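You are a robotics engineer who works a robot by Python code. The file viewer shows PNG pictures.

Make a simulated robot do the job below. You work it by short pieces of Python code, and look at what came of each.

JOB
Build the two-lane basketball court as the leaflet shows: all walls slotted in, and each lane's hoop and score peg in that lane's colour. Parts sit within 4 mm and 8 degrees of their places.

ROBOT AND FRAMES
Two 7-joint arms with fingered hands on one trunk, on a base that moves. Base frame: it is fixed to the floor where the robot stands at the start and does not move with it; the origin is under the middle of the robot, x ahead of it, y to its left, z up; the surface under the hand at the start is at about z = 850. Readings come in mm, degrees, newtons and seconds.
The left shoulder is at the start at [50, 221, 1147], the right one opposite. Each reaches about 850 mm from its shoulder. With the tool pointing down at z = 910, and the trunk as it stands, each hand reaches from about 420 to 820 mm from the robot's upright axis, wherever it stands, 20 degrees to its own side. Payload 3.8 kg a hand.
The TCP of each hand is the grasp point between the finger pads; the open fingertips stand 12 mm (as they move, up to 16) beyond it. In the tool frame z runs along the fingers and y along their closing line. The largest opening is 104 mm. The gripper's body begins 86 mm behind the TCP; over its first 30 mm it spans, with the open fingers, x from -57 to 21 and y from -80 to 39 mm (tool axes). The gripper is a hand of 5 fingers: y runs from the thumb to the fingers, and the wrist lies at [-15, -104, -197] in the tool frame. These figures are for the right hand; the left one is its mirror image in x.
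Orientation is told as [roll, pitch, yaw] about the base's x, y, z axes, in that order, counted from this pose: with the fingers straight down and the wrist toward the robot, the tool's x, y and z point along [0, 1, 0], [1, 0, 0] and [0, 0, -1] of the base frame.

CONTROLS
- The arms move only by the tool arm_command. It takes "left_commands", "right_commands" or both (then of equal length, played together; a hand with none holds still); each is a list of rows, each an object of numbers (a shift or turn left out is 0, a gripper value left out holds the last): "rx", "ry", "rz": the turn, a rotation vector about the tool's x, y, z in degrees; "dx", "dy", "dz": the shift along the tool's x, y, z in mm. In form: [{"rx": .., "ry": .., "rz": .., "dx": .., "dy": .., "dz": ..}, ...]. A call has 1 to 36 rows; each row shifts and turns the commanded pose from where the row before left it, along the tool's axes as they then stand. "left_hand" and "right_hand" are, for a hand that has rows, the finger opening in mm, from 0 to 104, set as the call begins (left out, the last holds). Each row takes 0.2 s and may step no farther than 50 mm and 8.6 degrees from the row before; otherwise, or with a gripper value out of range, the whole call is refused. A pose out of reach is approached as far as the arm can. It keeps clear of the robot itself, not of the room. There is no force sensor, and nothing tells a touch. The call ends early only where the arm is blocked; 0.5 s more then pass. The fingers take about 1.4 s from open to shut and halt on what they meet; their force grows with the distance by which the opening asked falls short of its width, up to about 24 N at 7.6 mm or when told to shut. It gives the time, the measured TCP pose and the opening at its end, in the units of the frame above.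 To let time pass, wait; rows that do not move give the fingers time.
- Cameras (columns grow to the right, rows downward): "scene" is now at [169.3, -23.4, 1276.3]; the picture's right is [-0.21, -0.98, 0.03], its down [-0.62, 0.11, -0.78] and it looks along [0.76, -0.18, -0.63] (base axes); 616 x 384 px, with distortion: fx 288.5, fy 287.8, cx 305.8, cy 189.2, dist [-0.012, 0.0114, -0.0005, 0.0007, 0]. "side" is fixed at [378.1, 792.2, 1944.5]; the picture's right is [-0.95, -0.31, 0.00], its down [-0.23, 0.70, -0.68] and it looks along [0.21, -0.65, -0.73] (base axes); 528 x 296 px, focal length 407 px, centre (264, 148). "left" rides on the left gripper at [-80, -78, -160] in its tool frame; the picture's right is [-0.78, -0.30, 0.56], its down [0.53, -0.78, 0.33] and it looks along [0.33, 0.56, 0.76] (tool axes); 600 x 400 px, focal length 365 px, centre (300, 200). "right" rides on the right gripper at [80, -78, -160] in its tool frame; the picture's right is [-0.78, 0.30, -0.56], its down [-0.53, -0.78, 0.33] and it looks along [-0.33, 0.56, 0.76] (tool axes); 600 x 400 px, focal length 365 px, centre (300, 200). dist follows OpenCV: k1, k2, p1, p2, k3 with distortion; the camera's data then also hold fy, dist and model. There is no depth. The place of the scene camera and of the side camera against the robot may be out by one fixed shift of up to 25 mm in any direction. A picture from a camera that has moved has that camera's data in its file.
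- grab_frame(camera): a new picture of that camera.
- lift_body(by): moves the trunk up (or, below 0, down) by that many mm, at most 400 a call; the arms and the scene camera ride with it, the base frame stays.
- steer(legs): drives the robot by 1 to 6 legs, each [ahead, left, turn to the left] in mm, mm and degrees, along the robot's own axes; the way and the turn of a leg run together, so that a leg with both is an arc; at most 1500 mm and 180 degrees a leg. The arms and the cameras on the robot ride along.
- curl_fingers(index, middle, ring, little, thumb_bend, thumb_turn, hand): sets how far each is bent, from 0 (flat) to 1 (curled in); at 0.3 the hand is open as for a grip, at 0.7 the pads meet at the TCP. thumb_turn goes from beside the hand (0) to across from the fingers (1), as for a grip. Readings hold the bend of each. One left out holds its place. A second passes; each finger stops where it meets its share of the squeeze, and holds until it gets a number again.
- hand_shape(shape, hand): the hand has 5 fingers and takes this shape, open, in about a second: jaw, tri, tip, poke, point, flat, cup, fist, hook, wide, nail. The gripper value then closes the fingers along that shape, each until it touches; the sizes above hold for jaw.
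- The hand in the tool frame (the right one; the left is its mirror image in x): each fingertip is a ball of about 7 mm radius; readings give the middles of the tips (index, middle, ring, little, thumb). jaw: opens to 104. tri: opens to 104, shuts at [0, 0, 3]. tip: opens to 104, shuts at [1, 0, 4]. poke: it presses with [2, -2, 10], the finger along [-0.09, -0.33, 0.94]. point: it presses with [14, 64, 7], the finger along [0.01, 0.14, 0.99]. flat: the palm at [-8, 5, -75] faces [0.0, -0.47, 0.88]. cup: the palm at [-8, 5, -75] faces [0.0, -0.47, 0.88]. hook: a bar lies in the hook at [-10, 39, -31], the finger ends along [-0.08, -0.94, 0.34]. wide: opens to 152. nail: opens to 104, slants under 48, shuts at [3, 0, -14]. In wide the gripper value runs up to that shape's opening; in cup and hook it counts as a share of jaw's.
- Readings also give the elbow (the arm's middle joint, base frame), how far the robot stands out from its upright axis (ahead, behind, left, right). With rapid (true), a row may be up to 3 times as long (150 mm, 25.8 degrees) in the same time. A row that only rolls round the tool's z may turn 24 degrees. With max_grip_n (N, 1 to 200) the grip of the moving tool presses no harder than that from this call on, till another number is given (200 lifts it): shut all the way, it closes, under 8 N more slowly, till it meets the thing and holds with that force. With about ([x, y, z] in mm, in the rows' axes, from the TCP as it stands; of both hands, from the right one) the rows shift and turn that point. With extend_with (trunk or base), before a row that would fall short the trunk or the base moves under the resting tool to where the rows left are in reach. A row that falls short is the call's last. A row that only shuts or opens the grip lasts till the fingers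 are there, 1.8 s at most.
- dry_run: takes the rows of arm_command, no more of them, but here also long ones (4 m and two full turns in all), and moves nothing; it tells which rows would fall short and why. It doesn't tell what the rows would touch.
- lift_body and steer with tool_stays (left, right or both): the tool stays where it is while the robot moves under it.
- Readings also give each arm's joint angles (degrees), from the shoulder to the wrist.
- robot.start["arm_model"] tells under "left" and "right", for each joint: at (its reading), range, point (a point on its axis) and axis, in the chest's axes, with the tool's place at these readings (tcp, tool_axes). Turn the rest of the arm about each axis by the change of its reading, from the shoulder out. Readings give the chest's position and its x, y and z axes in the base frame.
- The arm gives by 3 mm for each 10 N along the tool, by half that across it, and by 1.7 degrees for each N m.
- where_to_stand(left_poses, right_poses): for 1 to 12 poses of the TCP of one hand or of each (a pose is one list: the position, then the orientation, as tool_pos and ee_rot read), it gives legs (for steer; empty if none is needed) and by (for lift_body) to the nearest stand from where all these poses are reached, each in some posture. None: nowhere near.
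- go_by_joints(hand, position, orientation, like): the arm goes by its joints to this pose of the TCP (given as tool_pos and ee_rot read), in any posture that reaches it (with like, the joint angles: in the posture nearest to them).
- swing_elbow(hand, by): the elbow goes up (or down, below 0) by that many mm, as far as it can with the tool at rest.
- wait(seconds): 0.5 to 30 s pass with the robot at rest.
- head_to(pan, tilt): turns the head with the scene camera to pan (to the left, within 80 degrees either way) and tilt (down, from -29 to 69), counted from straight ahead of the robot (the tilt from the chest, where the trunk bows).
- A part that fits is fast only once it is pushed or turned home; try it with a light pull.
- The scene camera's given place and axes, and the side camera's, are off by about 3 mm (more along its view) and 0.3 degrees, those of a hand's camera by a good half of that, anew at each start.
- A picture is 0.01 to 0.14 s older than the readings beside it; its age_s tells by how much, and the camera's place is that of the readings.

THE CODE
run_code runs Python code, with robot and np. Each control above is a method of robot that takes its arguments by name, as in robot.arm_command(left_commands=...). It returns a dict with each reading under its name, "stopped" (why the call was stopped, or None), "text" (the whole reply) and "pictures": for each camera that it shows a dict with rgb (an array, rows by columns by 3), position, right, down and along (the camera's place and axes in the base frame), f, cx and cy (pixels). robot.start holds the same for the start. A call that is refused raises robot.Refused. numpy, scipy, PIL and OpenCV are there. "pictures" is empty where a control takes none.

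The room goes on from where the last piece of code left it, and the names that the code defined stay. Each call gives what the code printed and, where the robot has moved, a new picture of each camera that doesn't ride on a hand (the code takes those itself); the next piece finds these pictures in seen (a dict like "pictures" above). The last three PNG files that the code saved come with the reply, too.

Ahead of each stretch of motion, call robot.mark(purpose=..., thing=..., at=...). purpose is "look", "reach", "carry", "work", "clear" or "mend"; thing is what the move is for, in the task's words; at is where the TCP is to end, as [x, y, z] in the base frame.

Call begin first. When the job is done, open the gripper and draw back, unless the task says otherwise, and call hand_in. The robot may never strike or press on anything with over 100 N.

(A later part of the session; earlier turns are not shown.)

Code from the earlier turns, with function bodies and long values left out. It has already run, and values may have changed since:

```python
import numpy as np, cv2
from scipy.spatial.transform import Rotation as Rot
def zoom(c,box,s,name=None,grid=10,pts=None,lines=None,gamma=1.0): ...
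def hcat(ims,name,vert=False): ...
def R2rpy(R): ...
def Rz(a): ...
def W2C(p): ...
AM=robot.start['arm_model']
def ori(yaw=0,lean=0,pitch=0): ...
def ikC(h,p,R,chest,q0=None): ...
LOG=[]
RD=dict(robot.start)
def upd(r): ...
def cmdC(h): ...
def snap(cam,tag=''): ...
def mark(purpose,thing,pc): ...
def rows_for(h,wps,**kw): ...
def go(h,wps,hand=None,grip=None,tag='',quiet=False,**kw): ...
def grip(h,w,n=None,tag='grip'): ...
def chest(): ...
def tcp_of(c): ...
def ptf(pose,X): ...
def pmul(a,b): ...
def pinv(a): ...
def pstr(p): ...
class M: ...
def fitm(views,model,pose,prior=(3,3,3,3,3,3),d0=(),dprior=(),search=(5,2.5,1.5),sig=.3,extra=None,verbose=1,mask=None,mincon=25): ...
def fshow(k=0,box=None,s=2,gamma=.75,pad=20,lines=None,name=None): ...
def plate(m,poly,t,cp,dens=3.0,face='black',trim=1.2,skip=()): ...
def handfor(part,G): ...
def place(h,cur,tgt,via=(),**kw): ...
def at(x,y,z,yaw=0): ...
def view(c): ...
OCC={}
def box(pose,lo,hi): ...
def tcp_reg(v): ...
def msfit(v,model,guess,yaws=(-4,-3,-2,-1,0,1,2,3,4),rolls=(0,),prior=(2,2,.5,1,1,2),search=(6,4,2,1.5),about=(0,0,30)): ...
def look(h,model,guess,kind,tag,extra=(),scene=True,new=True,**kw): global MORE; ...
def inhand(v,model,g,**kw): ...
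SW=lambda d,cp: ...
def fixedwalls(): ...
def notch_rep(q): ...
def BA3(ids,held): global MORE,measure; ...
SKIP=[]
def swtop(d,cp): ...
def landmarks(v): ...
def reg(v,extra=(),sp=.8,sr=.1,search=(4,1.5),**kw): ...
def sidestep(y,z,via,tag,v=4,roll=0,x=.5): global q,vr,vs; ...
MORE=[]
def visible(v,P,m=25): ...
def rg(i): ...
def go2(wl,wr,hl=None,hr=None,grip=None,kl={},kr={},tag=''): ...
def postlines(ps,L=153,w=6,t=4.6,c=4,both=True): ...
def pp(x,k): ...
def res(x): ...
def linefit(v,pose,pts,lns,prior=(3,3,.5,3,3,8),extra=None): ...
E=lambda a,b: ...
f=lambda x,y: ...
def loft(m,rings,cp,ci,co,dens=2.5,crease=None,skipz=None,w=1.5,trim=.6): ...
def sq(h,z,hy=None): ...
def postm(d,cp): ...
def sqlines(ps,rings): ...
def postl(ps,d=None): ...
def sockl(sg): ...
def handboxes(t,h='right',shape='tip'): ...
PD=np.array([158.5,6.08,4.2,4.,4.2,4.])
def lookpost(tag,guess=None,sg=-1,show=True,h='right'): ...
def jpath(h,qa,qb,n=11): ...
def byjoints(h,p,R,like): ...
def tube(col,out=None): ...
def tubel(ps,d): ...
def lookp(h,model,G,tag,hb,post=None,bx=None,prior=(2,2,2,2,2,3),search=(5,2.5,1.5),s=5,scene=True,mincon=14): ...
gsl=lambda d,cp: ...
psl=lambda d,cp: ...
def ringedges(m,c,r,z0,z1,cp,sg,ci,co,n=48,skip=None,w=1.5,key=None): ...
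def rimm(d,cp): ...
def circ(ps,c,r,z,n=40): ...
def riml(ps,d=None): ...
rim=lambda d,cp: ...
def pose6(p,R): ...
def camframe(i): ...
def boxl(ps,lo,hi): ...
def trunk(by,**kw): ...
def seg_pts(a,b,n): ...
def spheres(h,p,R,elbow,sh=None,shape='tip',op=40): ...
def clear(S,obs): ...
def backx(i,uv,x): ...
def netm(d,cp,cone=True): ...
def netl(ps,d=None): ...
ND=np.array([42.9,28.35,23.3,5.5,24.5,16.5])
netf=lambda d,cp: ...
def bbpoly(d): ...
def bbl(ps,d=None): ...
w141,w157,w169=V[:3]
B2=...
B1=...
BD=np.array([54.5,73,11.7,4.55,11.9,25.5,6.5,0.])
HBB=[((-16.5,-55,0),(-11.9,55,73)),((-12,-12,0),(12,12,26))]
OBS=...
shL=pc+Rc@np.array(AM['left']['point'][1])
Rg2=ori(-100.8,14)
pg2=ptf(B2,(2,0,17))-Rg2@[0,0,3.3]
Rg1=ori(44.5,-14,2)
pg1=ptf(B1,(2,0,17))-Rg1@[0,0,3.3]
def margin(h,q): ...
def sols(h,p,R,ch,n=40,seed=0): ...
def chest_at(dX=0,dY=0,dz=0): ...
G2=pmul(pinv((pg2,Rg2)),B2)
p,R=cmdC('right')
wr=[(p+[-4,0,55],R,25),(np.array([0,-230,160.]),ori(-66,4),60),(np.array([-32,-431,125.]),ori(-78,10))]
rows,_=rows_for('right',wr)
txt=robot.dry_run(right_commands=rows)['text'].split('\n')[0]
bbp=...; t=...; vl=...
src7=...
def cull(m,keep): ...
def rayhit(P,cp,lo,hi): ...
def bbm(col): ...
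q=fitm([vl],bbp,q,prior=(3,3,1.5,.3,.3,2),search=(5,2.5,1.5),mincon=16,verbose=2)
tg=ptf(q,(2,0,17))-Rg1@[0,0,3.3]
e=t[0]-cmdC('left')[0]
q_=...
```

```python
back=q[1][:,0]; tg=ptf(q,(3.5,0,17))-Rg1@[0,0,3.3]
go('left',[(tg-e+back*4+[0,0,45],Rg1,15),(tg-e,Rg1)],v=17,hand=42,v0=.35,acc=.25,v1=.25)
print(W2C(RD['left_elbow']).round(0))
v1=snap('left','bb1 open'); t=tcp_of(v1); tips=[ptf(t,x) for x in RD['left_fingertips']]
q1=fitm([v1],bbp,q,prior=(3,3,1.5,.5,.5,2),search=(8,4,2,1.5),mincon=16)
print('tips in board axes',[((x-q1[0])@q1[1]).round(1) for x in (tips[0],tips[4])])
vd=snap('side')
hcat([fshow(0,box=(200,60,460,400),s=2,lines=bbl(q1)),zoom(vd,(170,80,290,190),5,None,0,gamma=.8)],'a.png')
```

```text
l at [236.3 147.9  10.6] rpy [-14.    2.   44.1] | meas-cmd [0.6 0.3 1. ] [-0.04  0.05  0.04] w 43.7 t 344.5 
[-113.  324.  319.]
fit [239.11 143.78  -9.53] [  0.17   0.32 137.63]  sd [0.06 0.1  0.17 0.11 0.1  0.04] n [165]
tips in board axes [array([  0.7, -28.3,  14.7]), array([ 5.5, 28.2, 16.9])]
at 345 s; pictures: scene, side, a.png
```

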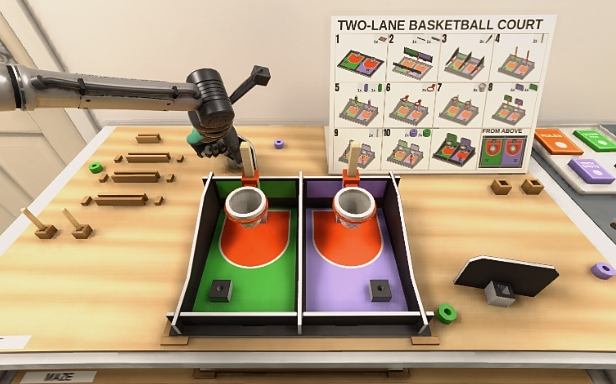

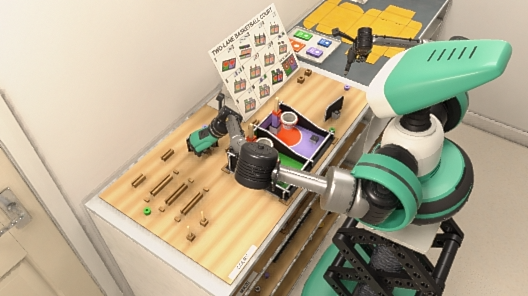

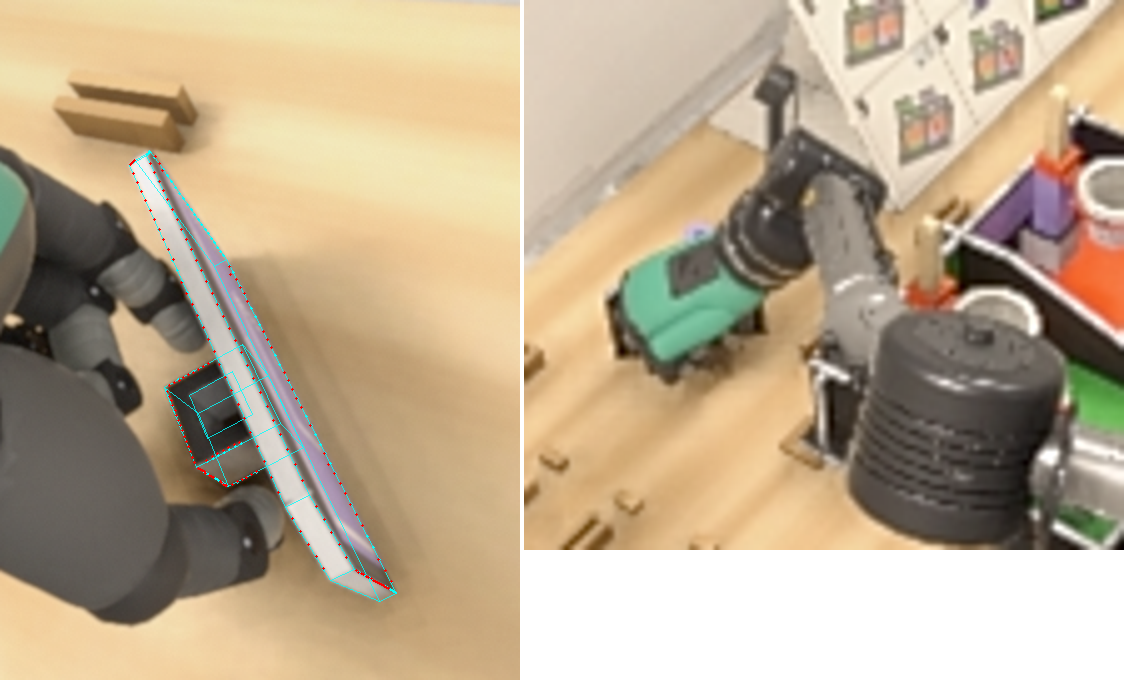

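```python
grip('left',0,14)
v2=snap('left','bb1 gripped'); t=tcp_of(v2)
q2=fitm([v2],bbp,q1,prior=(3,3,1.5,3,3,5),search=(14,7,3,1.5),mincon=16); GB=pmul(pinv(t),q2); tips=[ptf(t,x) for x in RD['left_fingertips']]
print('in hand',pstr(GB),'tips in board axes',[((x-q2[0])@q2[1]).round(1) for x in (tips[0],tips[4])])
a=fshow(0,box=(200,60,460,400),s=1.8,lines=bbl(q2))
if 18<RD['left_gripper_width']<25:
    p,R=cmdC('left'); mark('carry','purple backboard',(83,-78,120))
    go('left',[(p+[0,0,20],R)],v=10,v0=.3,v1=.8)
    v3=snap('left','bb1 lifted'); t=tcp_of(v3)
    q3=fitm([v3],bbp,pmul(t,GB),prior=(2,2,2,4,6,4),search=(12,6,3,1.5),mincon=16); G3=pmul(pinv(t),q3); print('shift in hand',pstr(pmul(pinv(GB),G3)))
    hcat([a,fshow(0,box=(200,60,460,400),s=1.8,lines=bbl(q3))],'a.png')
```

```text
grip l at [236.2 147.7  10.9] rpy [-14.    2.   44.1] | meas-cmd [0.5 0.2 1.3] [-0.04  0.05  0.04] w 20.5 t 346.4 
   tips [[-2.2, 15.8, 3.7], [8.9, -4.6, -52.7], [24.0, -6.5, -61.4], [36.5, -6.7, -66.1], [-0.7, -17.2, 2.9]] [0.63, 0.97, 0.99, 0.99, 0.62, 1.0]
fit [239.21 143.31 -10.01] [  0.13   0.34 134.58]  sd [0.08 0.13 0.21 0.12 0.1  0.04] n [156]
in hand [ 0.36 -0.17 21.14] [177.98  13.68  -0.56] tips in board axes [array([  1.5, -16.6,  17. ]), array([ 3.4, 16.4, 18.5])]
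 l at [235.8 147.8  30.1] rpy [-14.    2.   44.1] | meas-cmd [0.1 0.3 0.5] [-0.04  0.05  0.04] w 20.4 t 347.7 
fit [239.52 142.99  10.24] [  0.03   0.33 134.69]  sd [0.1  0.15 0.26 0.13 0.12 0.04] n [158]
shift in hand [-0.12  0.04  0.16] [-0.06  0.05  0.01]
at 348 s; pictures: scene, side, a.png
```

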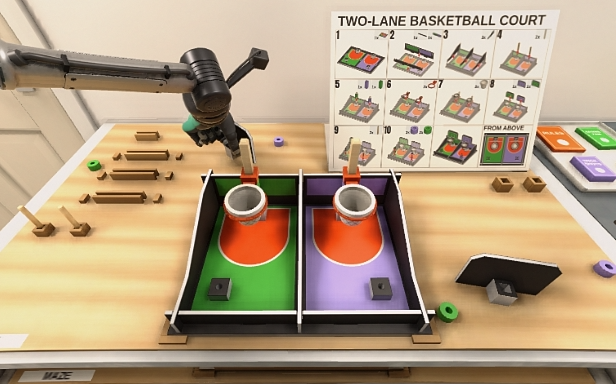

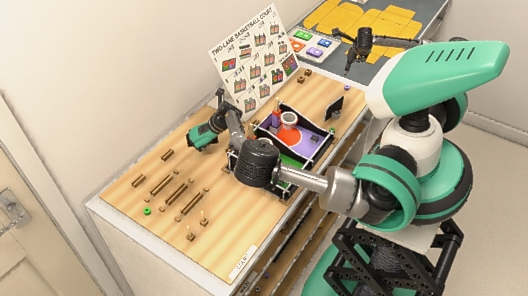

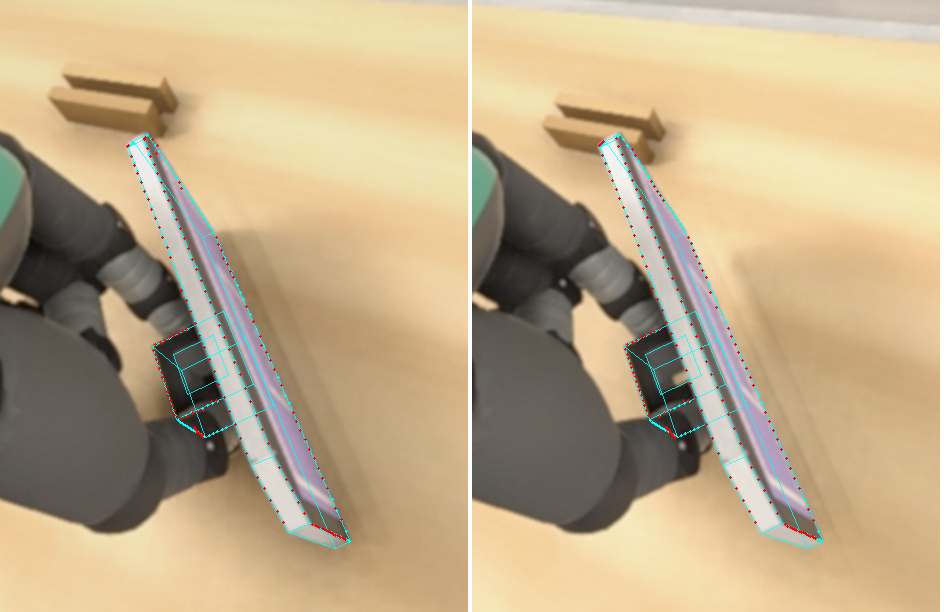

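```python
GB=G3; Hd=handfor(at(80,-78,172),GB); print(Hd[0],R2rpy(Hd[1]))
wp=[(np.array([228,135,150.]),ori(28,-14,2),50),(np.array([165,15,208.]),ori(-45,-14,2),50),(Hd[0]+[8,10,10],Rz(6)@Hd[1],10),Hd]
rows,poses=rows_for('left',wp+[(Hd[0]-[0,0,72],Hd[1])],w=7); txt=robot.dry_run(left_commands=rows)['text'].split('\n')[0]; print(len(rows),txt[:200])
q_=RD['left_joint angles']; O2={k:v for k,v in OBS.items() if k!='plate1'}
for p_,R_ in poses[:-3:3]:
    q_,e_,pts=ikC('left',p_,R_,chest(),q_); b=pmul((p_,R_),GB); S=spheres('left',p_,R_,pts[3],shL,op=22)+[('board',ptf(b,(-14,y,z)),4) for y in np.linspace(-54,54,9) for z in(3,70)]
    print(p_.round(0),pts[3].round(0),clear(S,O2))
if txt.startswith('every'):
    go('left',wp,v=36,w=7,v0=.3,acc=.2,v1=.15); print(RD['left_joint angles'],W2C(RD['left_elbow']).round(0))
    q=lookp('left',bbp,GB,'bb1 over',HBB,post=at(80.95,-77.9,0),bx=(200,60,460,400),prior=(3,3,2,3,4,4),search=(10,5,2.5,1.5),s=2,mincon=16)
```

```text
[ 84.75 -78.96 192.45] [-13.65   1.95 -90.55]
24 every row is in reach
[235. 146.  42.] [-119.  347.  282.] gpost:40(wrist) s3:62(hand) bw:68(hand) grim:80(hand) bead:80(board) gnet:102(wrist)
[223. 126. 143.] [-129.  362.  304.] gpost:83(hand) bw:88(board) grim:91(board) s3:103(board) s2:111(board) gnet:126(board)
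[210. 101. 166.] [-134.  371.  303.] gpost:65(board) grim:77(board) bw:88(board) s2:108(board) gnet:109(board) s3:112(board)
[192.  67. 183.] [-129.  363.  301.] gpost:43(board) grim:72(board) bw:94(board) gnet:100(board) leaf:102(board) s2:108(board)
[174.  33. 198.] [-117.  339.  298.] gpost:38(board) grim:80(board) leaf:95(board) gnet:99(board) bw:106(board) s2:111(board)
[145.  -7. 206.] [-104.  303.  296.] gpost:49(board) ppost:67(board) grim:90(board) prim:99(board) gnet:99(board) bw:114(board)
[107. -53. 204.] [-95. 259. 294.] ppost:23(board) gpost:75(board) prim:79(board) pnet:90(board) gnet:101(board) grim:104(board)
 l at [ 85.7 -79.  192.9] rpy [-13.6   2.  -90.5] | meas-cmd [ 1.  -0.   0.5] [ 0.05 -0.05  0.  ] w 19.6 t 353.0 
[105.9, 7.4, -82.7, 53.0, 123.9, -83.1, -38.2] [-99. 230. 322.]
reg #260 left [ 0.23 -0.38  0.6   0.24 -0.02 -0.19] sd [0.7  1.08 0.37 0.17 0.1  0.05] n [134] rms 0.11
post top [ 80.77 -78.01 158.5 ]
fit [ 81.96 -76.18 172.91] [ 1.16 -1.01  0.89]  sd [0.05 0.1  0.08 0.16 0.05 0.04] n [152, 142]
in hand [ 1.12 -0.08 20.69] [178.58  14.53  -1.7 ]
at 353 s; pictures: scene, side, a.png
```

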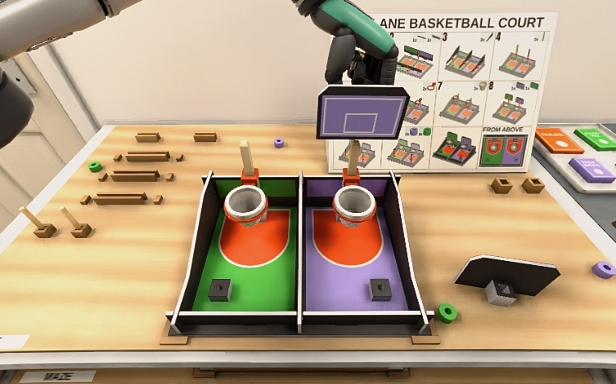

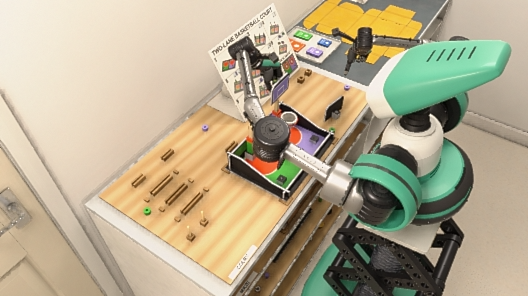

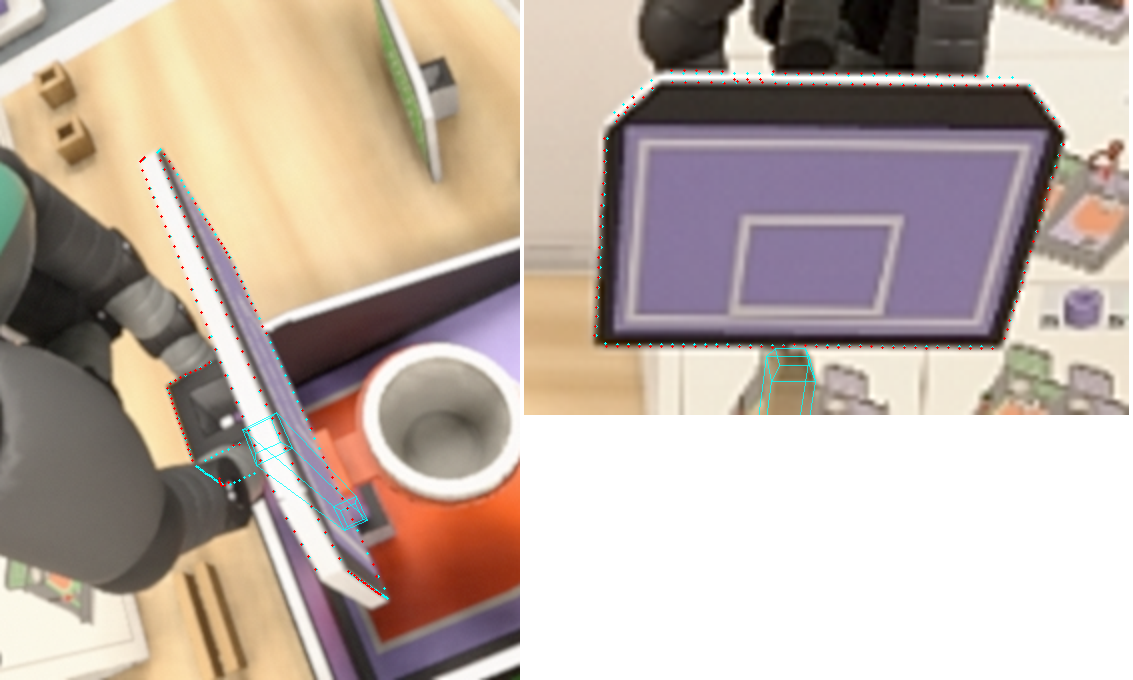

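```python
GB=lookp.G; qb=q; wb,wsb=lookp.v
MORE[:]=[]; print([(c['id'],c['cam'],c['tag']) for c in LOG[236:]])
def postv(d,cp):
    m=postm(PD,cp); return cull(m,m.p[:,2]>103)
w252=reg(view(252),sp=1.3,sr=.12,search=(6,3,1.5)); w253=reg(view(253),sp=1,sr=.15,search=(6,3,1.5)); w241=reg(view(241),sp=1.3,sr=.12,search=(6,3,1.5))
SKIP[:]=['gpost','ppost']
PP=fitm([w252,wsb],postv,at(81,-78,0),prior=(.5,.5,.2,1.5,1.5,3),search=(6,3,1.5),mincon=14,verbose=2); print('purple top',ptf(PP,(0,0,158.5))); a=fshow(0,s=4,pad=15)
PG=fitm([w241,wsb,w253],postv,at(81,78,0),prior=(.5,.5,.2,1.5,1.5,3),search=(6,3,1.5),mincon=14,verbose=2); print('green top',ptf(PG,(0,0,158.5))); SKIP[:]=[]
hcat([a,fshow(0,s=4,pad=15)],'a.png')
```

```text
[(236, 'left', 'net1 lifted'), (237, 'left', 'net1 over'), (238, 'scene', 'net1 over'), (239, 'left', 'net1 low'), (240, 'scene', 'net1 low'), (241, 'left', 'net1 released'), (242, 'scene', 'net1 released'), (243, 'right', 'net2 hover'), (244, 'left', 'bb1 hover'), (245, 'right', 'net2 open'), (246, 'right', 'net2 gripped'), (247, 'right', 'net2 lifted'), (248, 'right', 'net2 over'), (249, 'scene', 'net2 over'), (250, 'right', 'net2 low'), (251, 'scene', 'net2 low'), (252, 'right', 'net2 released'), (253, 'scene', 'net2 released'), (254, 'left', 'bb1 hover'), (255, 'right', 'bb2 park'), (256, 'left', 'bb1 open'), (257, 'side', ''), (258, 'left', 'bb1 gripped'), (259, 'left', 'bb1 lifted'), (260, 'left', 'bb1 over'), (261, 'scene', 'bb1 over')]
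reg #252 right [-0.88  1.06  1.04  0.11 -0.03 -0.04] sd [0.56 1.07 0.59 0.24 0.12 0.08] n [44] rms 0.07
reg #253 scene [ 2.36  3.15  0.03 -0.05 -0.05  0.13] sd [1.   1.01 0.57 0.12 0.14 0.1 ] n [177] rms 0.35
reg #241 left [1.87 1.4  0.89 0.02 0.04 0.2 ] sd [0.55 0.56 0.39 0.12 0.11 0.06] n [79] rms 0.22
fit [ 80.67 -78.05   2.36] [ 0.89 -0.64 -0.58]  sd [0.36 0.5  0.37 0.23 0.16 0.51] n [37, 12]
  #252 2:2/0.1 4:15/-0.0 5:20/-0.1
  #261 2:2/-0.1 3:3/-0.1 6:6/1.2 9:1/-1.0
purple top [ 78.89 -80.49 160.83]
fit [80.53 77.93  0.06] [-0.37 -0.79  0.6 ]  sd [0.56 0.44 0.21 0.2  0.22 1.22] n [44, 4, 36]
  #241 1:2/-0.2 2:2/-0.2 4:20/-0.6 5:20/-0.5
  #261 7:4/0.2
  #253 2:4/-0.2 3:1/-0.2 6:15/0.0 7:15/0.0 9:1/0.1
green top [ 78.34  78.93 158.55]
at 353 s; pictures: a.png
```

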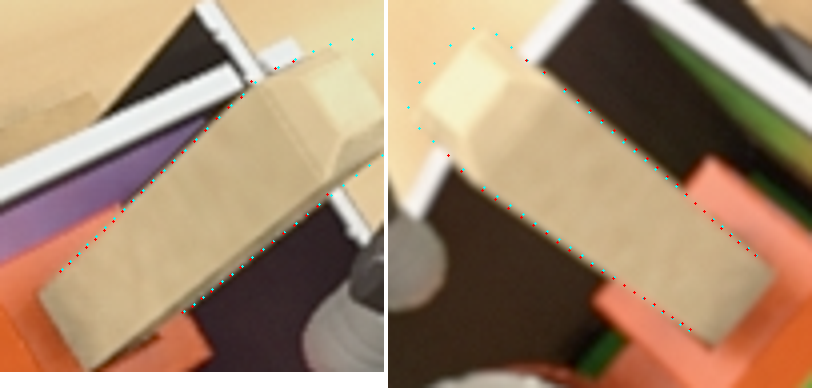

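```python
vs2=snap('scene'); ws2=reg(vs2,sp=1,sr=.15,search=(6,3,1.5))
ims=[zoom(ws2,(340,132,372,182),11,None,0,lines=postl(at(81,-78,0))[:4],gamma=.9),zoom(ws2,(340,132,372,182),11,None,5,gamma=.9),zoom(ws2,(232,132,264,182),11,None,0,lines=postl(at(81,78,0))[:4],gamma=.9)]
ims[0]=zoom(ws2,(340,132,372,182),11,None,0,lines=postl(at(81,-78,0)),gamma=.9); ims[2]=zoom(ws2,(232,132,264,182),11,None,0,lines=postl(at(81,78,0)),gamma=.9)
hcat([hcat(ims,None),hcat([zoom(w252,(130,130,290,260),3.2,None,0,lines=postl(at(81,-78,0))),zoom(reg(view(248),sp=1.3,sr=.12,search=(6,3,1.5)),(150,130,310,260),3.2,None,0,lines=postl(at(81,-78,0)))],None)],'a.png',True)
```

```text
reg #262 scene [ 2.45  3.27  0.07 -0.05 -0.03  0.11] sd [0.96 1.05 0.56 0.12 0.13 0.09] n [194] rms 0.36
reg #248 right [-0.48  0.76 -0.43  0.09  0.31 -0.1 ] sd [0.92 1.11 0.49 0.21 0.17 0.07] n [81] rms 0.18
at 353 s; pictures: a.png
```

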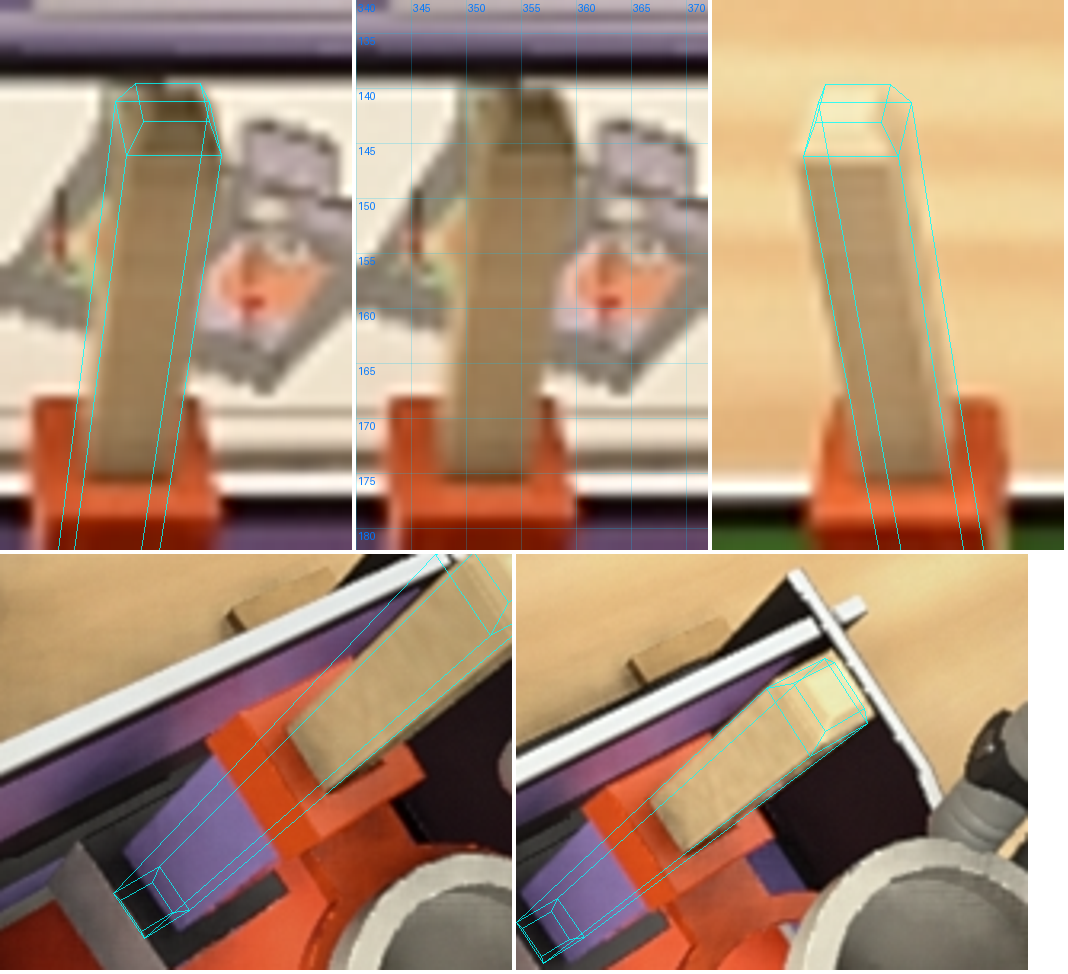

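```python
def onpost(top,foot,z,yaw=0):
    top=np.array(top,float); foot=np.array(foot,float); u=(top-foot)/np.linalg.norm(top-foot)
    R=Rot.from_rotvec(np.cross([0,0,1],u)).as_matrix()@Rz(yaw); return (foot+u*(z-foot[2])/u[2],R)
TP=(78.4,-78.4,158.5); FP=(81.3,-78,0); BXB=(200,60,460,400)
place('left',qb,onpost(TP,FP,161.5),v=8)
q=lookp('left',bbp,GB,'bb1 near',HBB,bx=BXB,prior=(2,2,2,3,3,3),search=(8,4,2,1.5),s=2,mincon=16); GB=lookp.G
if np.linalg.norm((q[0]-TP)[:2])<1.8 and q[0][2]>159:
    mark('work','purple backboard',(85,-79,121))
    place('left',q,onpost(TP,FP,152),via=[onpost(TP,FP,160)],v=5,blend=1,v0=.4,v1=.8)
    q=lookp('left',bbp,GB,'bb1 on',HBB,bx=BXB,prior=(2,2,3,3,4,3),search=(10,5,2.5,1.5),s=2,mincon=16)
    dG=pmul(pinv(GB),lookp.G); print('shift in hand',pstr(dG))
```

```text
l at [ 81.5 -81.2 181.3] rpy [-13.6   1.  -91.4] | meas-cmd [ 0.5 -0.3  0.2] [0.06 0.02 0.01] w 19.6 t 354.3 
reg #263 left [-0.94 -0.35  0.99  0.13  0.02 -0.29] sd [0.77 1.08 0.43 0.17 0.12 0.06] n [118] rms 0.12
fit [ 79.   -79.05 161.11] [ 0.14 -0.94 -0.1 ]  sd [0.06 0.11 0.1  0.17 0.05 0.04] n [145, 139]
in hand [ 1.25  0.06 20.86] [178.58  14.57  -1.63]
 l at [ 82.2 -80.7 172.7] rpy [-13.6   1.  -91.5] | meas-cmd [ 1.7 -0.5  0.7] [ 0.06  0.13 -0.19] w 19.6 t 355.2 
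reg #265 left [-0.98  0.2   0.24  0.08  0.07 -0.08] sd [1.03 0.84 0.52 0.14 0.16 0.06] n [111] rms 0.11
fit [ 78.33 -77.37 152.89] [ 0.41 -0.75  0.08]  sd [0.06 0.12 0.1  0.15 0.06 0.05] n [149, 141]
in hand [ 0.89 -0.27 20.37] [178.93  14.35  -1.77]
shift in hand [-0.21  0.33  0.56] [0.38 0.21 0.15]
at 355 s; pictures: scene, side, a.png
```

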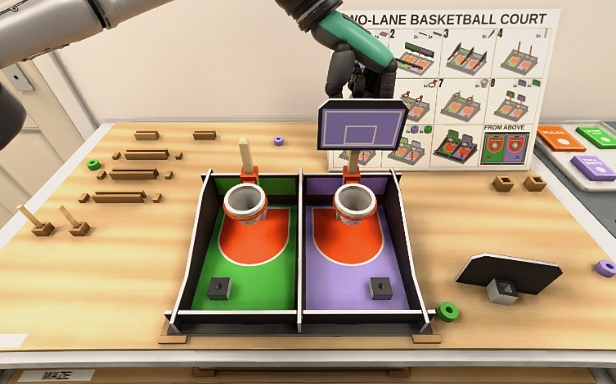

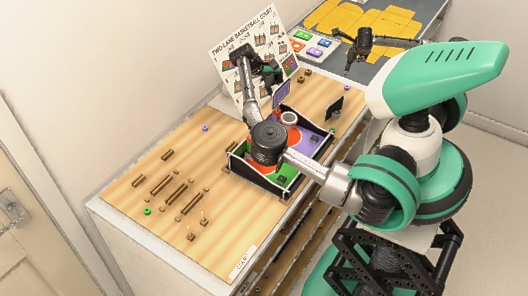

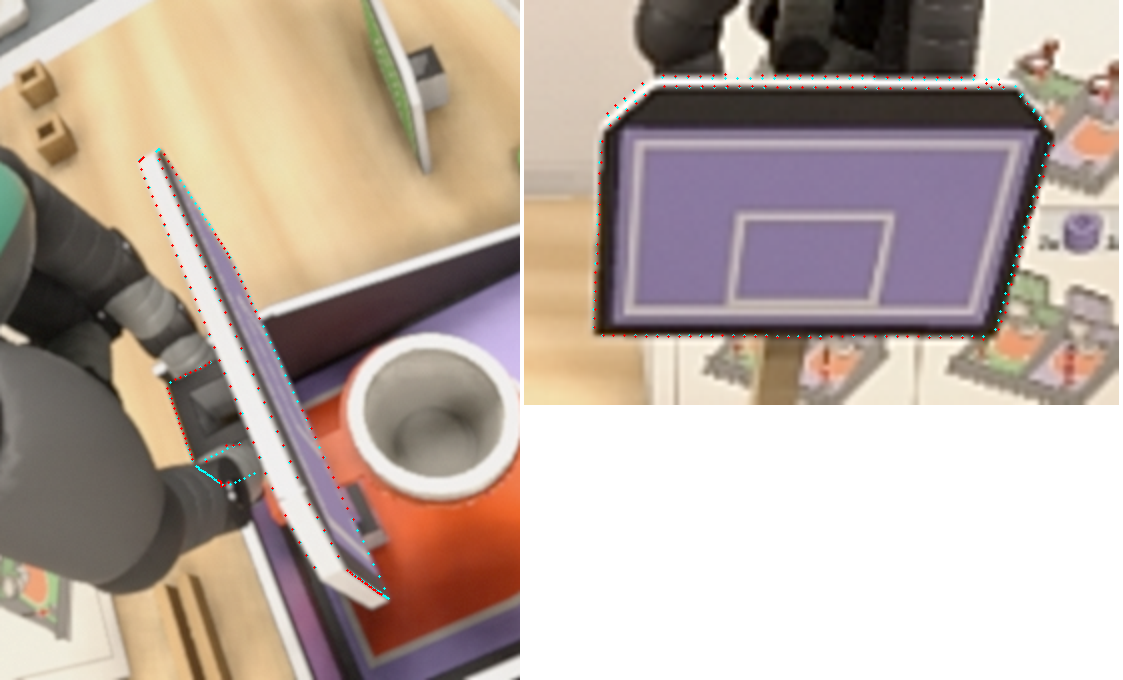

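```python
TP=(79,-78,158.5)
place('left',q,onpost(TP,FP,99.5),v=12,v0=.4,acc=.2,v1=.2)
q=lookp('left',bbp,lookp.G,'bb1 low',HBB,bx=BXB,prior=(2,2,3,3,4,3),search=(10,5,2.5,1.5),s=2,mincon=16)
w,ws=lookp.v; MORE[:]=[box(q,*HBB[0])]; SKIP[:]=['pnet','prim']
qn=fitm([w,ws],netf,at(28.5,-78,53.5),prior=(2,2,2,3,3,.01),search=(6,3,1.5),mincon=20); print('net top',ptf(qn,(0,0,ND[0]))); SKIP[:]=[]
```

```text
l at [ 83.1 -80.4 120.4] rpy [-13.1   0.6 -91.6] | meas-cmd [1.  0.3 1.8] [ 0.06 -0.27 -0.2 ] w 19.8 t 357.7 
reg #267 left [-0.96  0.82  0.48  0.19  0.07 -0.13] sd [0.8  1.18 0.65 0.23 0.15 0.05] n [98] rms 0.07
fit [ 79.2  -78.06 100.74] [-0.2  -0.59  1.6 ]  sd [0.07 0.16 0.11 0.19 0.06 0.04] n [131, 118]
in hand [ 0.27 -0.12 20.34] [178.35  13.78  -3.36]
fit [ 27.47 -78.08  54.92] [ 0.28 -0.92 -0.  ]  sd [0.2  0.24 0.11 0.3  0.29 0.01] n [94, 95]
net top [ 26.78 -78.29  97.82]
at 358 s; pictures: scene, side, a.png
```

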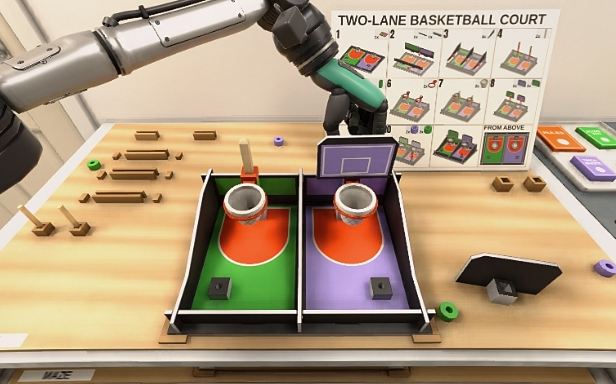

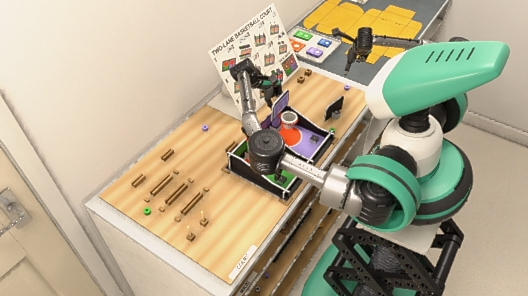

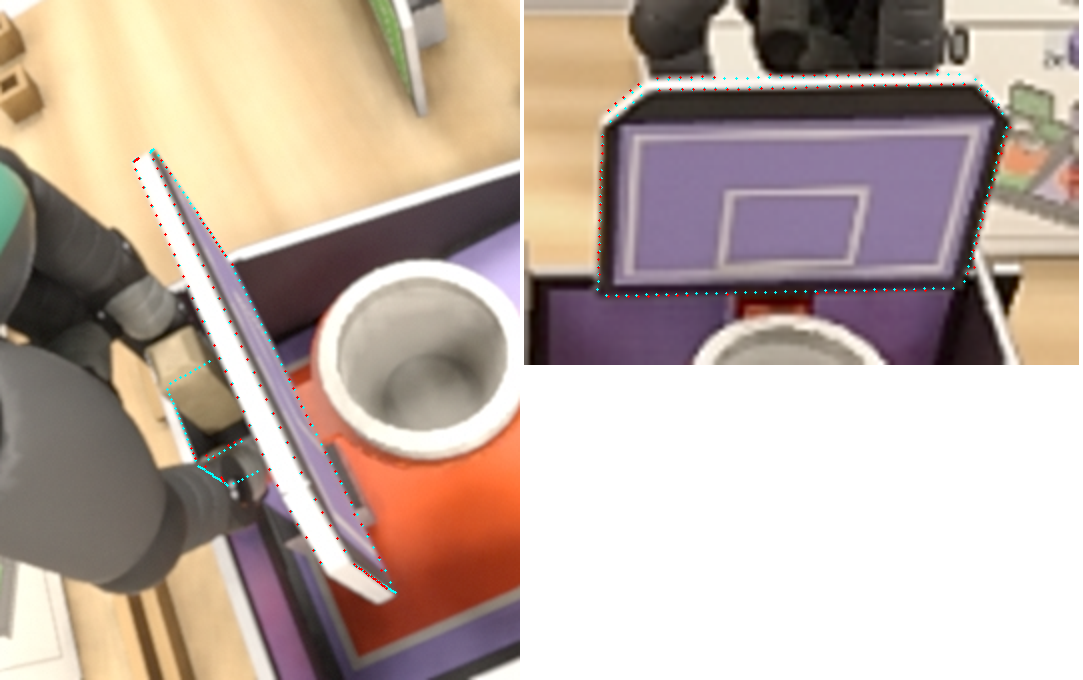

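```python
place('left',q,at(80.9,-78,100.2,0),v=3,v0=.6,v1=.6)
q=lookp('left',bbp,lookp.G,'bb1 seated',HBB,bx=BXB,prior=(2,2,3,3,4,3),search=(8,4,2,1.5),s=2,mincon=16)
mark('clear','purple backboard',(85,-79,121))
grip('left',40)
q=lookp('left',bbp,lookp.G,'bb1 released',HBB,bx=BXB,prior=(3,3,3,3,4,3),search=(12,6,3,1.5),s=2,mincon=16); PB=q
w,ws=lookp.v; MORE[:]=[box(q,*HBB[0])]; SKIP[:]=['pnet','prim']
qn=fitm([w,ws],netf,at(28.5,-78,53.5),prior=(2,2,2,3,3,.01),search=(6,3,1.5),mincon=20); print('net top',ptf(qn,(0,0,ND[0]))); SKIP[:]=[]
```

```text
l at [ 85.5 -80.1 120. ] rpy [-14.1   0.7 -92.8] | meas-cmd [1.6 0.7 2. ] [0.01 0.12 0.21] w 19.9 t 358.5 
reg #269 left [-0.85  1.72  1.93  0.09  0.09 -0.19] sd [0.98 1.09 0.71 0.21 0.19 0.05] n [102] rms 0.07
fit [ 79.78 -77.89 100.55] [-0.18  0.09  1.01]  sd [0.07 0.19 0.13 0.21 0.06 0.04] n [134, 118]
in hand [ 0.17 -0.03 20.15] [178.02  13.96  -3.97]
grip l at [ 85.  -80.8 118.8] rpy [-14.1   1.1 -92.8] | meas-cmd [ 1.1 -0.1  0.8] [0.41 0.1  0.21] w 40.0 t 360.1 
   tips [[0.2, 27.6, 3.9], [8.6, -4.7, -47.4], [24.4, -7.2, -56.2], [37.6, -7.9, -61.6], [0.3, -28.0, 2.9]] [0.54, 0.93, 0.95, 0.97, 0.55, 1.0]
reg #271 left [-0.39  1.18  0.9   0.08  0.06 -0.12] sd [0.7  0.95 0.57 0.18 0.13 0.05] n [102] rms 0.07
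fit [ 80.56 -78.04 101.86] [ 0.3  -3.19  0.1 ]  sd [0.09 0.16 0.13 0.29 0.08 0.05] n [143, 124]
in hand [-0.06 -0.15 17.52] [178.5   17.28  -3.18]
fit [ 31.69 -78.5   52.93] [ 0.27 -4.19 -0.01]  sd [0.19 0.24 0.11 0.3  0.28 0.01] n [94, 94]
net top [ 28.55 -78.7   95.72]
at 360 s; pictures: scene, side, a.png
```

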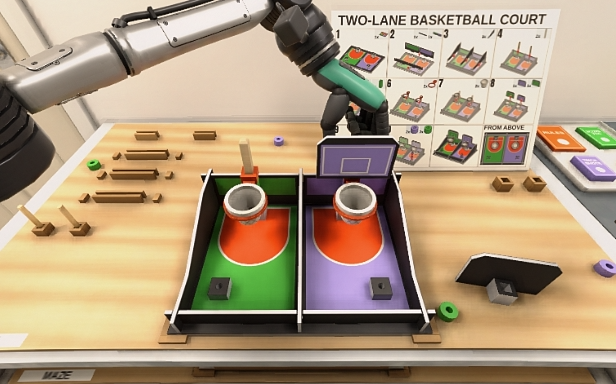

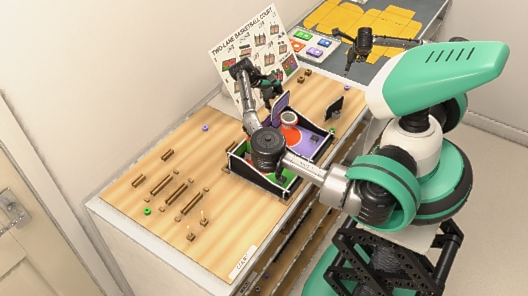

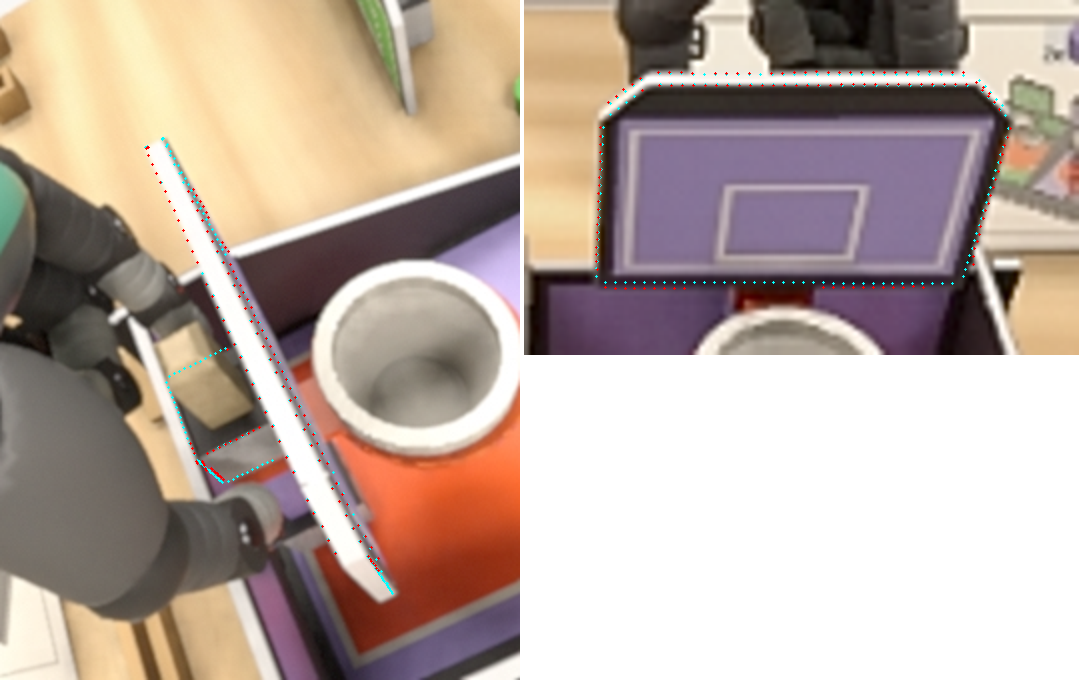

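```python
OCC['pboard']=(len(LOG)-2,[box(PB,lo,hi) for lo,hi in HBB]); MORE[:]=[]; OBS['pboard']=OCC['pboard'][1]; OBS.pop('plate1',None)
src8='''
def beadm(col):
    def f(d,cp):
        H,Ro,Ri=d[:3]; m=M(); ringedges(m,(0,0),Ro,0,H,cp,1,col,'n'+col,40,key='bo')
        az=np.arctan2(cp[1],cp[0]); b=np.arccos(min(.99,Ro/np.hypot(cp[0],cp[1])))
        for sg in(1,-1):
            u=np.array([np.cos(az+sg*b),np.sin(az+sg*b),0]); m.seg(u*Ro+[0,0,1],u*Ro+[0,0,H-1],6,-u,col,'n'+col,1.5)
        m.arc((0,0,H),Ri,0,360,16,-1,col,'any',1.25)
        return m.done()
    return f
def beadl(ps,d=None):
    H,Ro,Ri=BE if d is None else d; return [circ(ps,(0,0),Ro,0),circ(ps,(0,0),Ro,H),circ(ps,(0,0),Ri,H)]
'''
open('libD.py','a').write(src8); exec(src8)
BE=np.array([14,11,4.5]); i2=[c['id'] for c in LOG if c['tag']=='rim2 ready'][0]
E1,d=fitm([w141,w157,w169,view(254),view(i2)],beadm('purple'),at(309,56,-9.5),prior=(4,4,.5,.1,.1,.01),d0=BE,dprior=(2,1.5,1.5),search=(6,3,1.5),mincon=20)
hcat([fshow(k,s=5,pad=8) for k in(0,2,3,4)],'a.png')
O2={k:v for k,v in OBS.items() if k!='bead'}
for yaw,lean in((-50,22),(-45,25),(-60,25),(-60,30),(-35,20),(-70,30)):
    Rg=ori(yaw,lean); pg=E1[0]+[0,0,8.3]-Rg@[0,0,3.3]; q_,e_,pts=ikC('left',pg,Rg,chest(),[90,10,-65,40,85,-55,-60]); print(yaw,lean,q_.round(0),round(e_,1),pts[3].round(0),clear(spheres('left',pg,Rg,pts[3],shL),O2))
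```

```text
fit [306.86  55.19  -7.45] [-0.03 -0.    0.  ] d [13.06 11.14  3.98] sd [0.13 0.05 0.27 0.12 0.1  0.01 0.29 0.06 0.08] n [66, 66, 66, 58, 65]
-50 22 [ 85.  10. -77.  43.  65. -46. -22.] 0.0 [-100.  246.  214.] gpost:37(fore) bw:49(cam) grim:49(cam) s2:49(cam) leaf:64(hand) pboard:71(cam)
-45 25 [ 86.  10. -80.  46.  57. -47. -10.] 0.0 [-100.  246.  214.] gpost:23(fore) s2:37(cam) bw:41(cam) grim:57(cam) pboard:60(cam) leaf:63(hand)
-60 25 [ 84.  12. -74.  44.  71. -45. -37.] 0.0 [-102.  255.  208.] grim:29(cam) gpost:29(cam) bw:38(cam) s2:55(cam) leaf:60(hand) gnet:61(cam)
-60 30 [ 83.  14. -77.  51.  63. -42. -31.] 0.0 [-104.  268.  204.] grim:18(cam) bw:22(cam) gpost:23(cam) s2:42(cam) gnet:49(cam) leaf:57(hand)
-35 20 [ 87.   7. -80.  41.  56. -50.  -0.] 0.0 [-98. 229. 220.] gpost:23(fore) s2:55(cam) bw:61(cam) leaf:66(hand) pboard:67(cam) grim:71(fore)
-70 30 [ 81.  14. -72.  48.  75. -43. -52.] 0.0 [-106.  269.  199.] grim:16(cam) gpost:19(cam) bw:23(cam) gnet:51(cam) leaf:58(hand) s3:62(cam)
at 360 s; pictures: a.png
```

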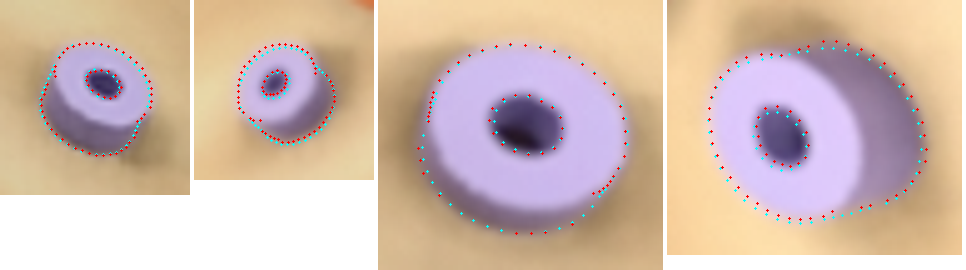

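```python
BE=np.array([14,11.1,4.1]); bep=lambda d,cp:beadm('purple')(BE,cp); beg=lambda d,cp:beadm('green')(BE,cp)
Rb=ori(-50,20); pb=np.array([307.8,55.2,-9.5+8.6])-Rb@[0,0,3.3]
p,R=cmdC('left')
wp=[(p+[32,0,25],R,15),(np.array([190,0,165.]),ori(-75,0),50),(pb+[-12,0,80],Rb,25),(pb+[-2,0,26],Rb)]
def pathcheck(h,wp,obs,step=2,op=40,held=None,**kw):
    q_=RD[h+'_joint angles']; rows,poses=rows_for(h,wp,**kw); pc,Rc=chest(); sh=pc+Rc@np.array(AM[h]['point'][1])
    for k,(p_,R_) in enumerate(poses):
        q_,e_,pts=ikC(h,p_,R_,chest(),q_)
        if k%step==0 or k==len(poses)-1: print(p_.round(0),pts[3].round(0),clear(spheres(h,p_,R_,pts[3],sh,op=op)+(held((p_,R_)) if held else []),obs)[:75])
    txt=robot.dry_run(**{h+'_commands':rows[:36]})['text'].split('\n')[0]; print(len(rows),txt[:220]); return txt.startswith('every')
ok=pathcheck('left',wp+[(pb,Rb)],O2,v0=.25,acc=.25)
```

```text
[ 92. -81. 124.] [-93. 224. 264.] pboard:4(hand) ppost:9(hand) prim:14(hand) pnet:31(hand) bw:44(hand) s1:59(
[126. -70. 146.] [-94. 200. 279.] pboard:28(hand) ppost:29(hand) prim:42(hand) bw:65(hand) pnet:73(hand) s2:7
[173. -19. 158.] [-94. 253. 281.] leaf:80(hand) ppost:83(hand) pboard:83(hand) gpost:84(hand) s2:88(hand) pri
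[220.  15. 141.] [-97. 277. 276.] leaf:58(hand) gpost:94(hand) s2:109(hand) bw:113(hand) grim:116(hand) ppost
[267.  40. 104.] [-97. 276. 263.] leaf:45(hand) gpost:80(cam) pboard:92(cam) wall:120(hand) grim:126(hand) bw
[300.  54.  56.] [-97. 259. 241.] gpost:51(cam) leaf:53(hand) pboard:74(cam) grim:84(cam) wall:93(hand) ppost
[306.  54.  10.] [-98. 242. 221.] gpost:45(fore) grim:55(cam) bw:60(cam) s2:61(cam) leaf:64(hand) pboard:76(c
[307.  54.   2.] [-98. 239. 217.] gpost:40(fore) grim:52(cam) bw:54(cam) s2:54(cam) leaf:66(hand) pboard:76(c
14 every row is in reach
at 360 s; pictures: scene, side
```

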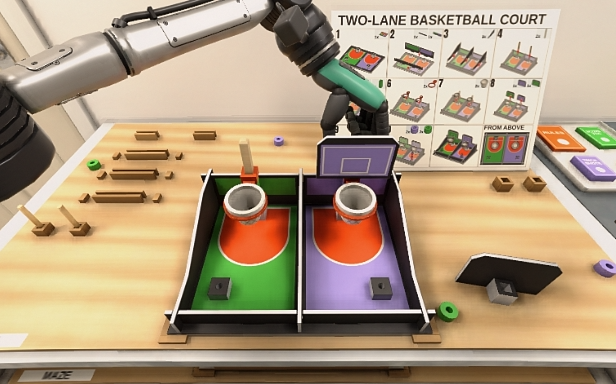

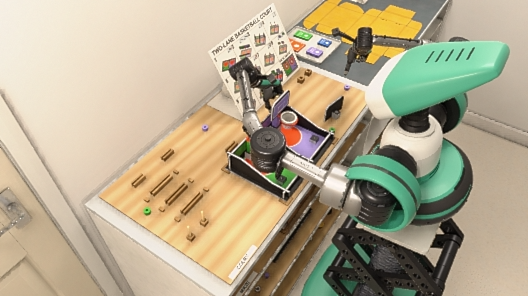

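```python
mark('reach','purple bead',pb)
go('left',wp,v0=.25,acc=.25,v1=.2); print(W2C(RD['left_elbow']).round(0))
v=snap('left','pbead1 hover'); t=tcp_of(v)
q=fitm([v],bep,at(307.8,55.2,-9.5),prior=(4,4,.8,.2,.2,.01),search=(10,5,2.5,1.5),mincon=20); print('bead - tcp',(q[0]-t[0]).round(2))
fshow(0,box=(250,200,400,340),s=4,name='a.png',lines=beadl(q))
```

```text
l at [305.   55.   27.5] rpy [ 19.9  -0.1 -50.1] | meas-cmd [ 0.1  0.5 -0.7] [-0.14  0.01 -0.14] w 39.7 t 363.2 
[-96. 248. 267.]
fit [307.84  54.02  -9.69] [-0.05 -0.11  0.  ]  sd [0.53 0.1  0.48 0.21 0.3  0.01] n [58]
bead - tcp [  1.16  -1.46 -37.61]
at 363 s; pictures: scene, side, a.png
```

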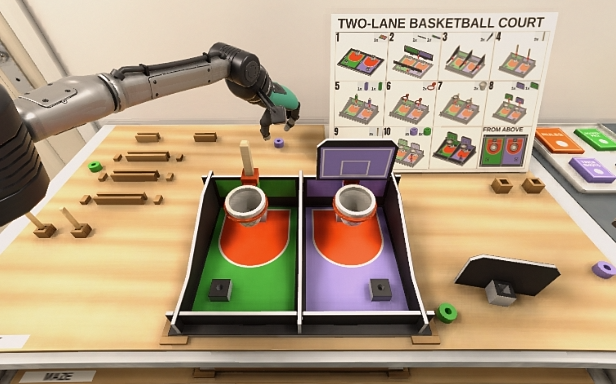

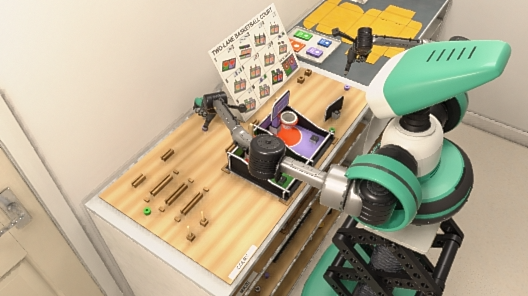

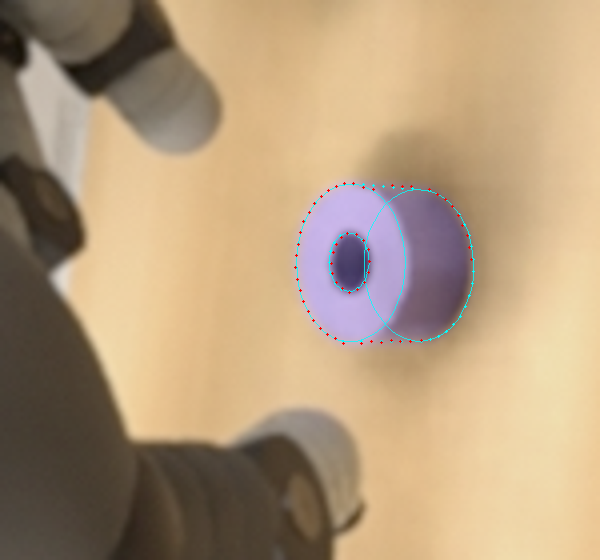

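```python
def beadpick(h,q,t,model,bx,x0,n=10):
    p,R=cmdC(h); tg=q[0]+[0,0,8.6]-R@[x0,0,3.3]
    go(h,[(p+(tg-t[0]),R)],v=13,hand=36,v0=.4,v1=.3)
    v1=snap(h,'bead open'); t=tcp_of(v1)
    q1=fitm([v1],model,q,prior=(3,3,1,.2,.2,.01),search=(8,4,2,1.5),mincon=20); c=(ptf(q1,(0,0,8.6))-t[0])@t[1]; print('centre in hand',c.round(2),RD[h+'_fingertips'])
    a=fshow(0,box=bx,s=3,lines=beadl(q1))
    if abs(c[0]-x0)>2.2 or not -.5<c[2]<6: a.save('a.png'); return None
    grip(h,0,n)
    v2=snap(h,'bead gripped'); t=tcp_of(v2)
    q2=fitm([v2],model,q1,prior=(3,3,1,3,3,.01),search=(8,4,2,1.5),mincon=20); G=pmul(pinv(t),q2); print('centre in hand',ptf(G,(0,0,8.6)).round(2))
    b=fshow(0,box=bx,s=3,lines=beadl(q2)); hcat([a,b],'a.png')
    return G if 16<RD[h+'_gripper_width']<24 else None
BXE=(240,200,360,320)
GE1=beadpick('left',q,t,bep,BXE,-1.)
if GE1 is not None:
    p,R=cmdC('left'); mark('carry','purple bead',(-60,500,170))
    go('left',[(p+[0,0,20],R)],v=12,v0=.4,v1=.8)
    v3=snap('left','bead lifted'); t=tcp_of(v3)
    q3=fitm([v3],bep,pmul(t,GE1),prior=(3,3,2,5,5,.01),search=(8,4,2,1.5),mincon=20); G3=pmul(pinv(t),q3); print('shift',pstr(pmul(pinv(GE1),G3)))
    fshow(0,box=BXE,s=3,lines=beadl(q3),name='b.png')
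```

```text
l at [305.1  52.    1.8] rpy [ 19.9  -0.1 -50.1] | meas-cmd [-0.8 -0.9 -0.8] [-0.14  0.01 -0.14] w 38.2 t 364.5 
fit [308.49  53.14 -10.83] [-1.49 -0.15  0.  ]  sd [0.67 0.13 0.51 0.71 0.2  0.01] n [61]
centre in hand [-0.43  0.47  4.61] [[-0.4, 24.5, 3.6], [8.6, -4.7, -47.4], [24.4, -7.2, -56.2], [37.6, -7.9, -61.6], [0.1, -26.8, 3.0]]
grip l at [305.2  52.2   1.8] rpy [ 19.8  -0.2 -50.2] | meas-cmd [-0.8 -0.7 -0.8] [-0.28  0.03 -0.24] w 20.9 t 366.4 
   tips [[0.0, 15.1, 3.4], [8.8, -3.2, -51.9], [24.7, -7.1, -60.0], [35.9, -8.5, -65.6], [-0.3, -16.4, 1.4]] [0.63, 0.96, 0.98, 0.99, 0.62, 1.0]
fit [308.64  53.12 -11.04] [-2.1  -0.4   0.01]  sd [0.74 0.18 0.55 0.91 0.78 0.01] n [48]
centre in hand [-0.6   0.47  4.78]
 l at [306.5  53.1  22.3] rpy [ 19.8  -0.2 -50.2] | meas-cmd [ 0.5  0.2 -0.3] [-0.28  0.03 -0.24] w 20.9 t 367.4 
fit [311.29  54.7    8.7 ] [-0.63 -0.71 -0.05]  sd [0.65 0.12 0.49 0.67 0.75 0.01] n [50]
shift [ 1.86  0.57 -1.49] [ 1.35 -0.27 -0.02]
at 367 s; pictures: scene, side, a.png, b.png
```

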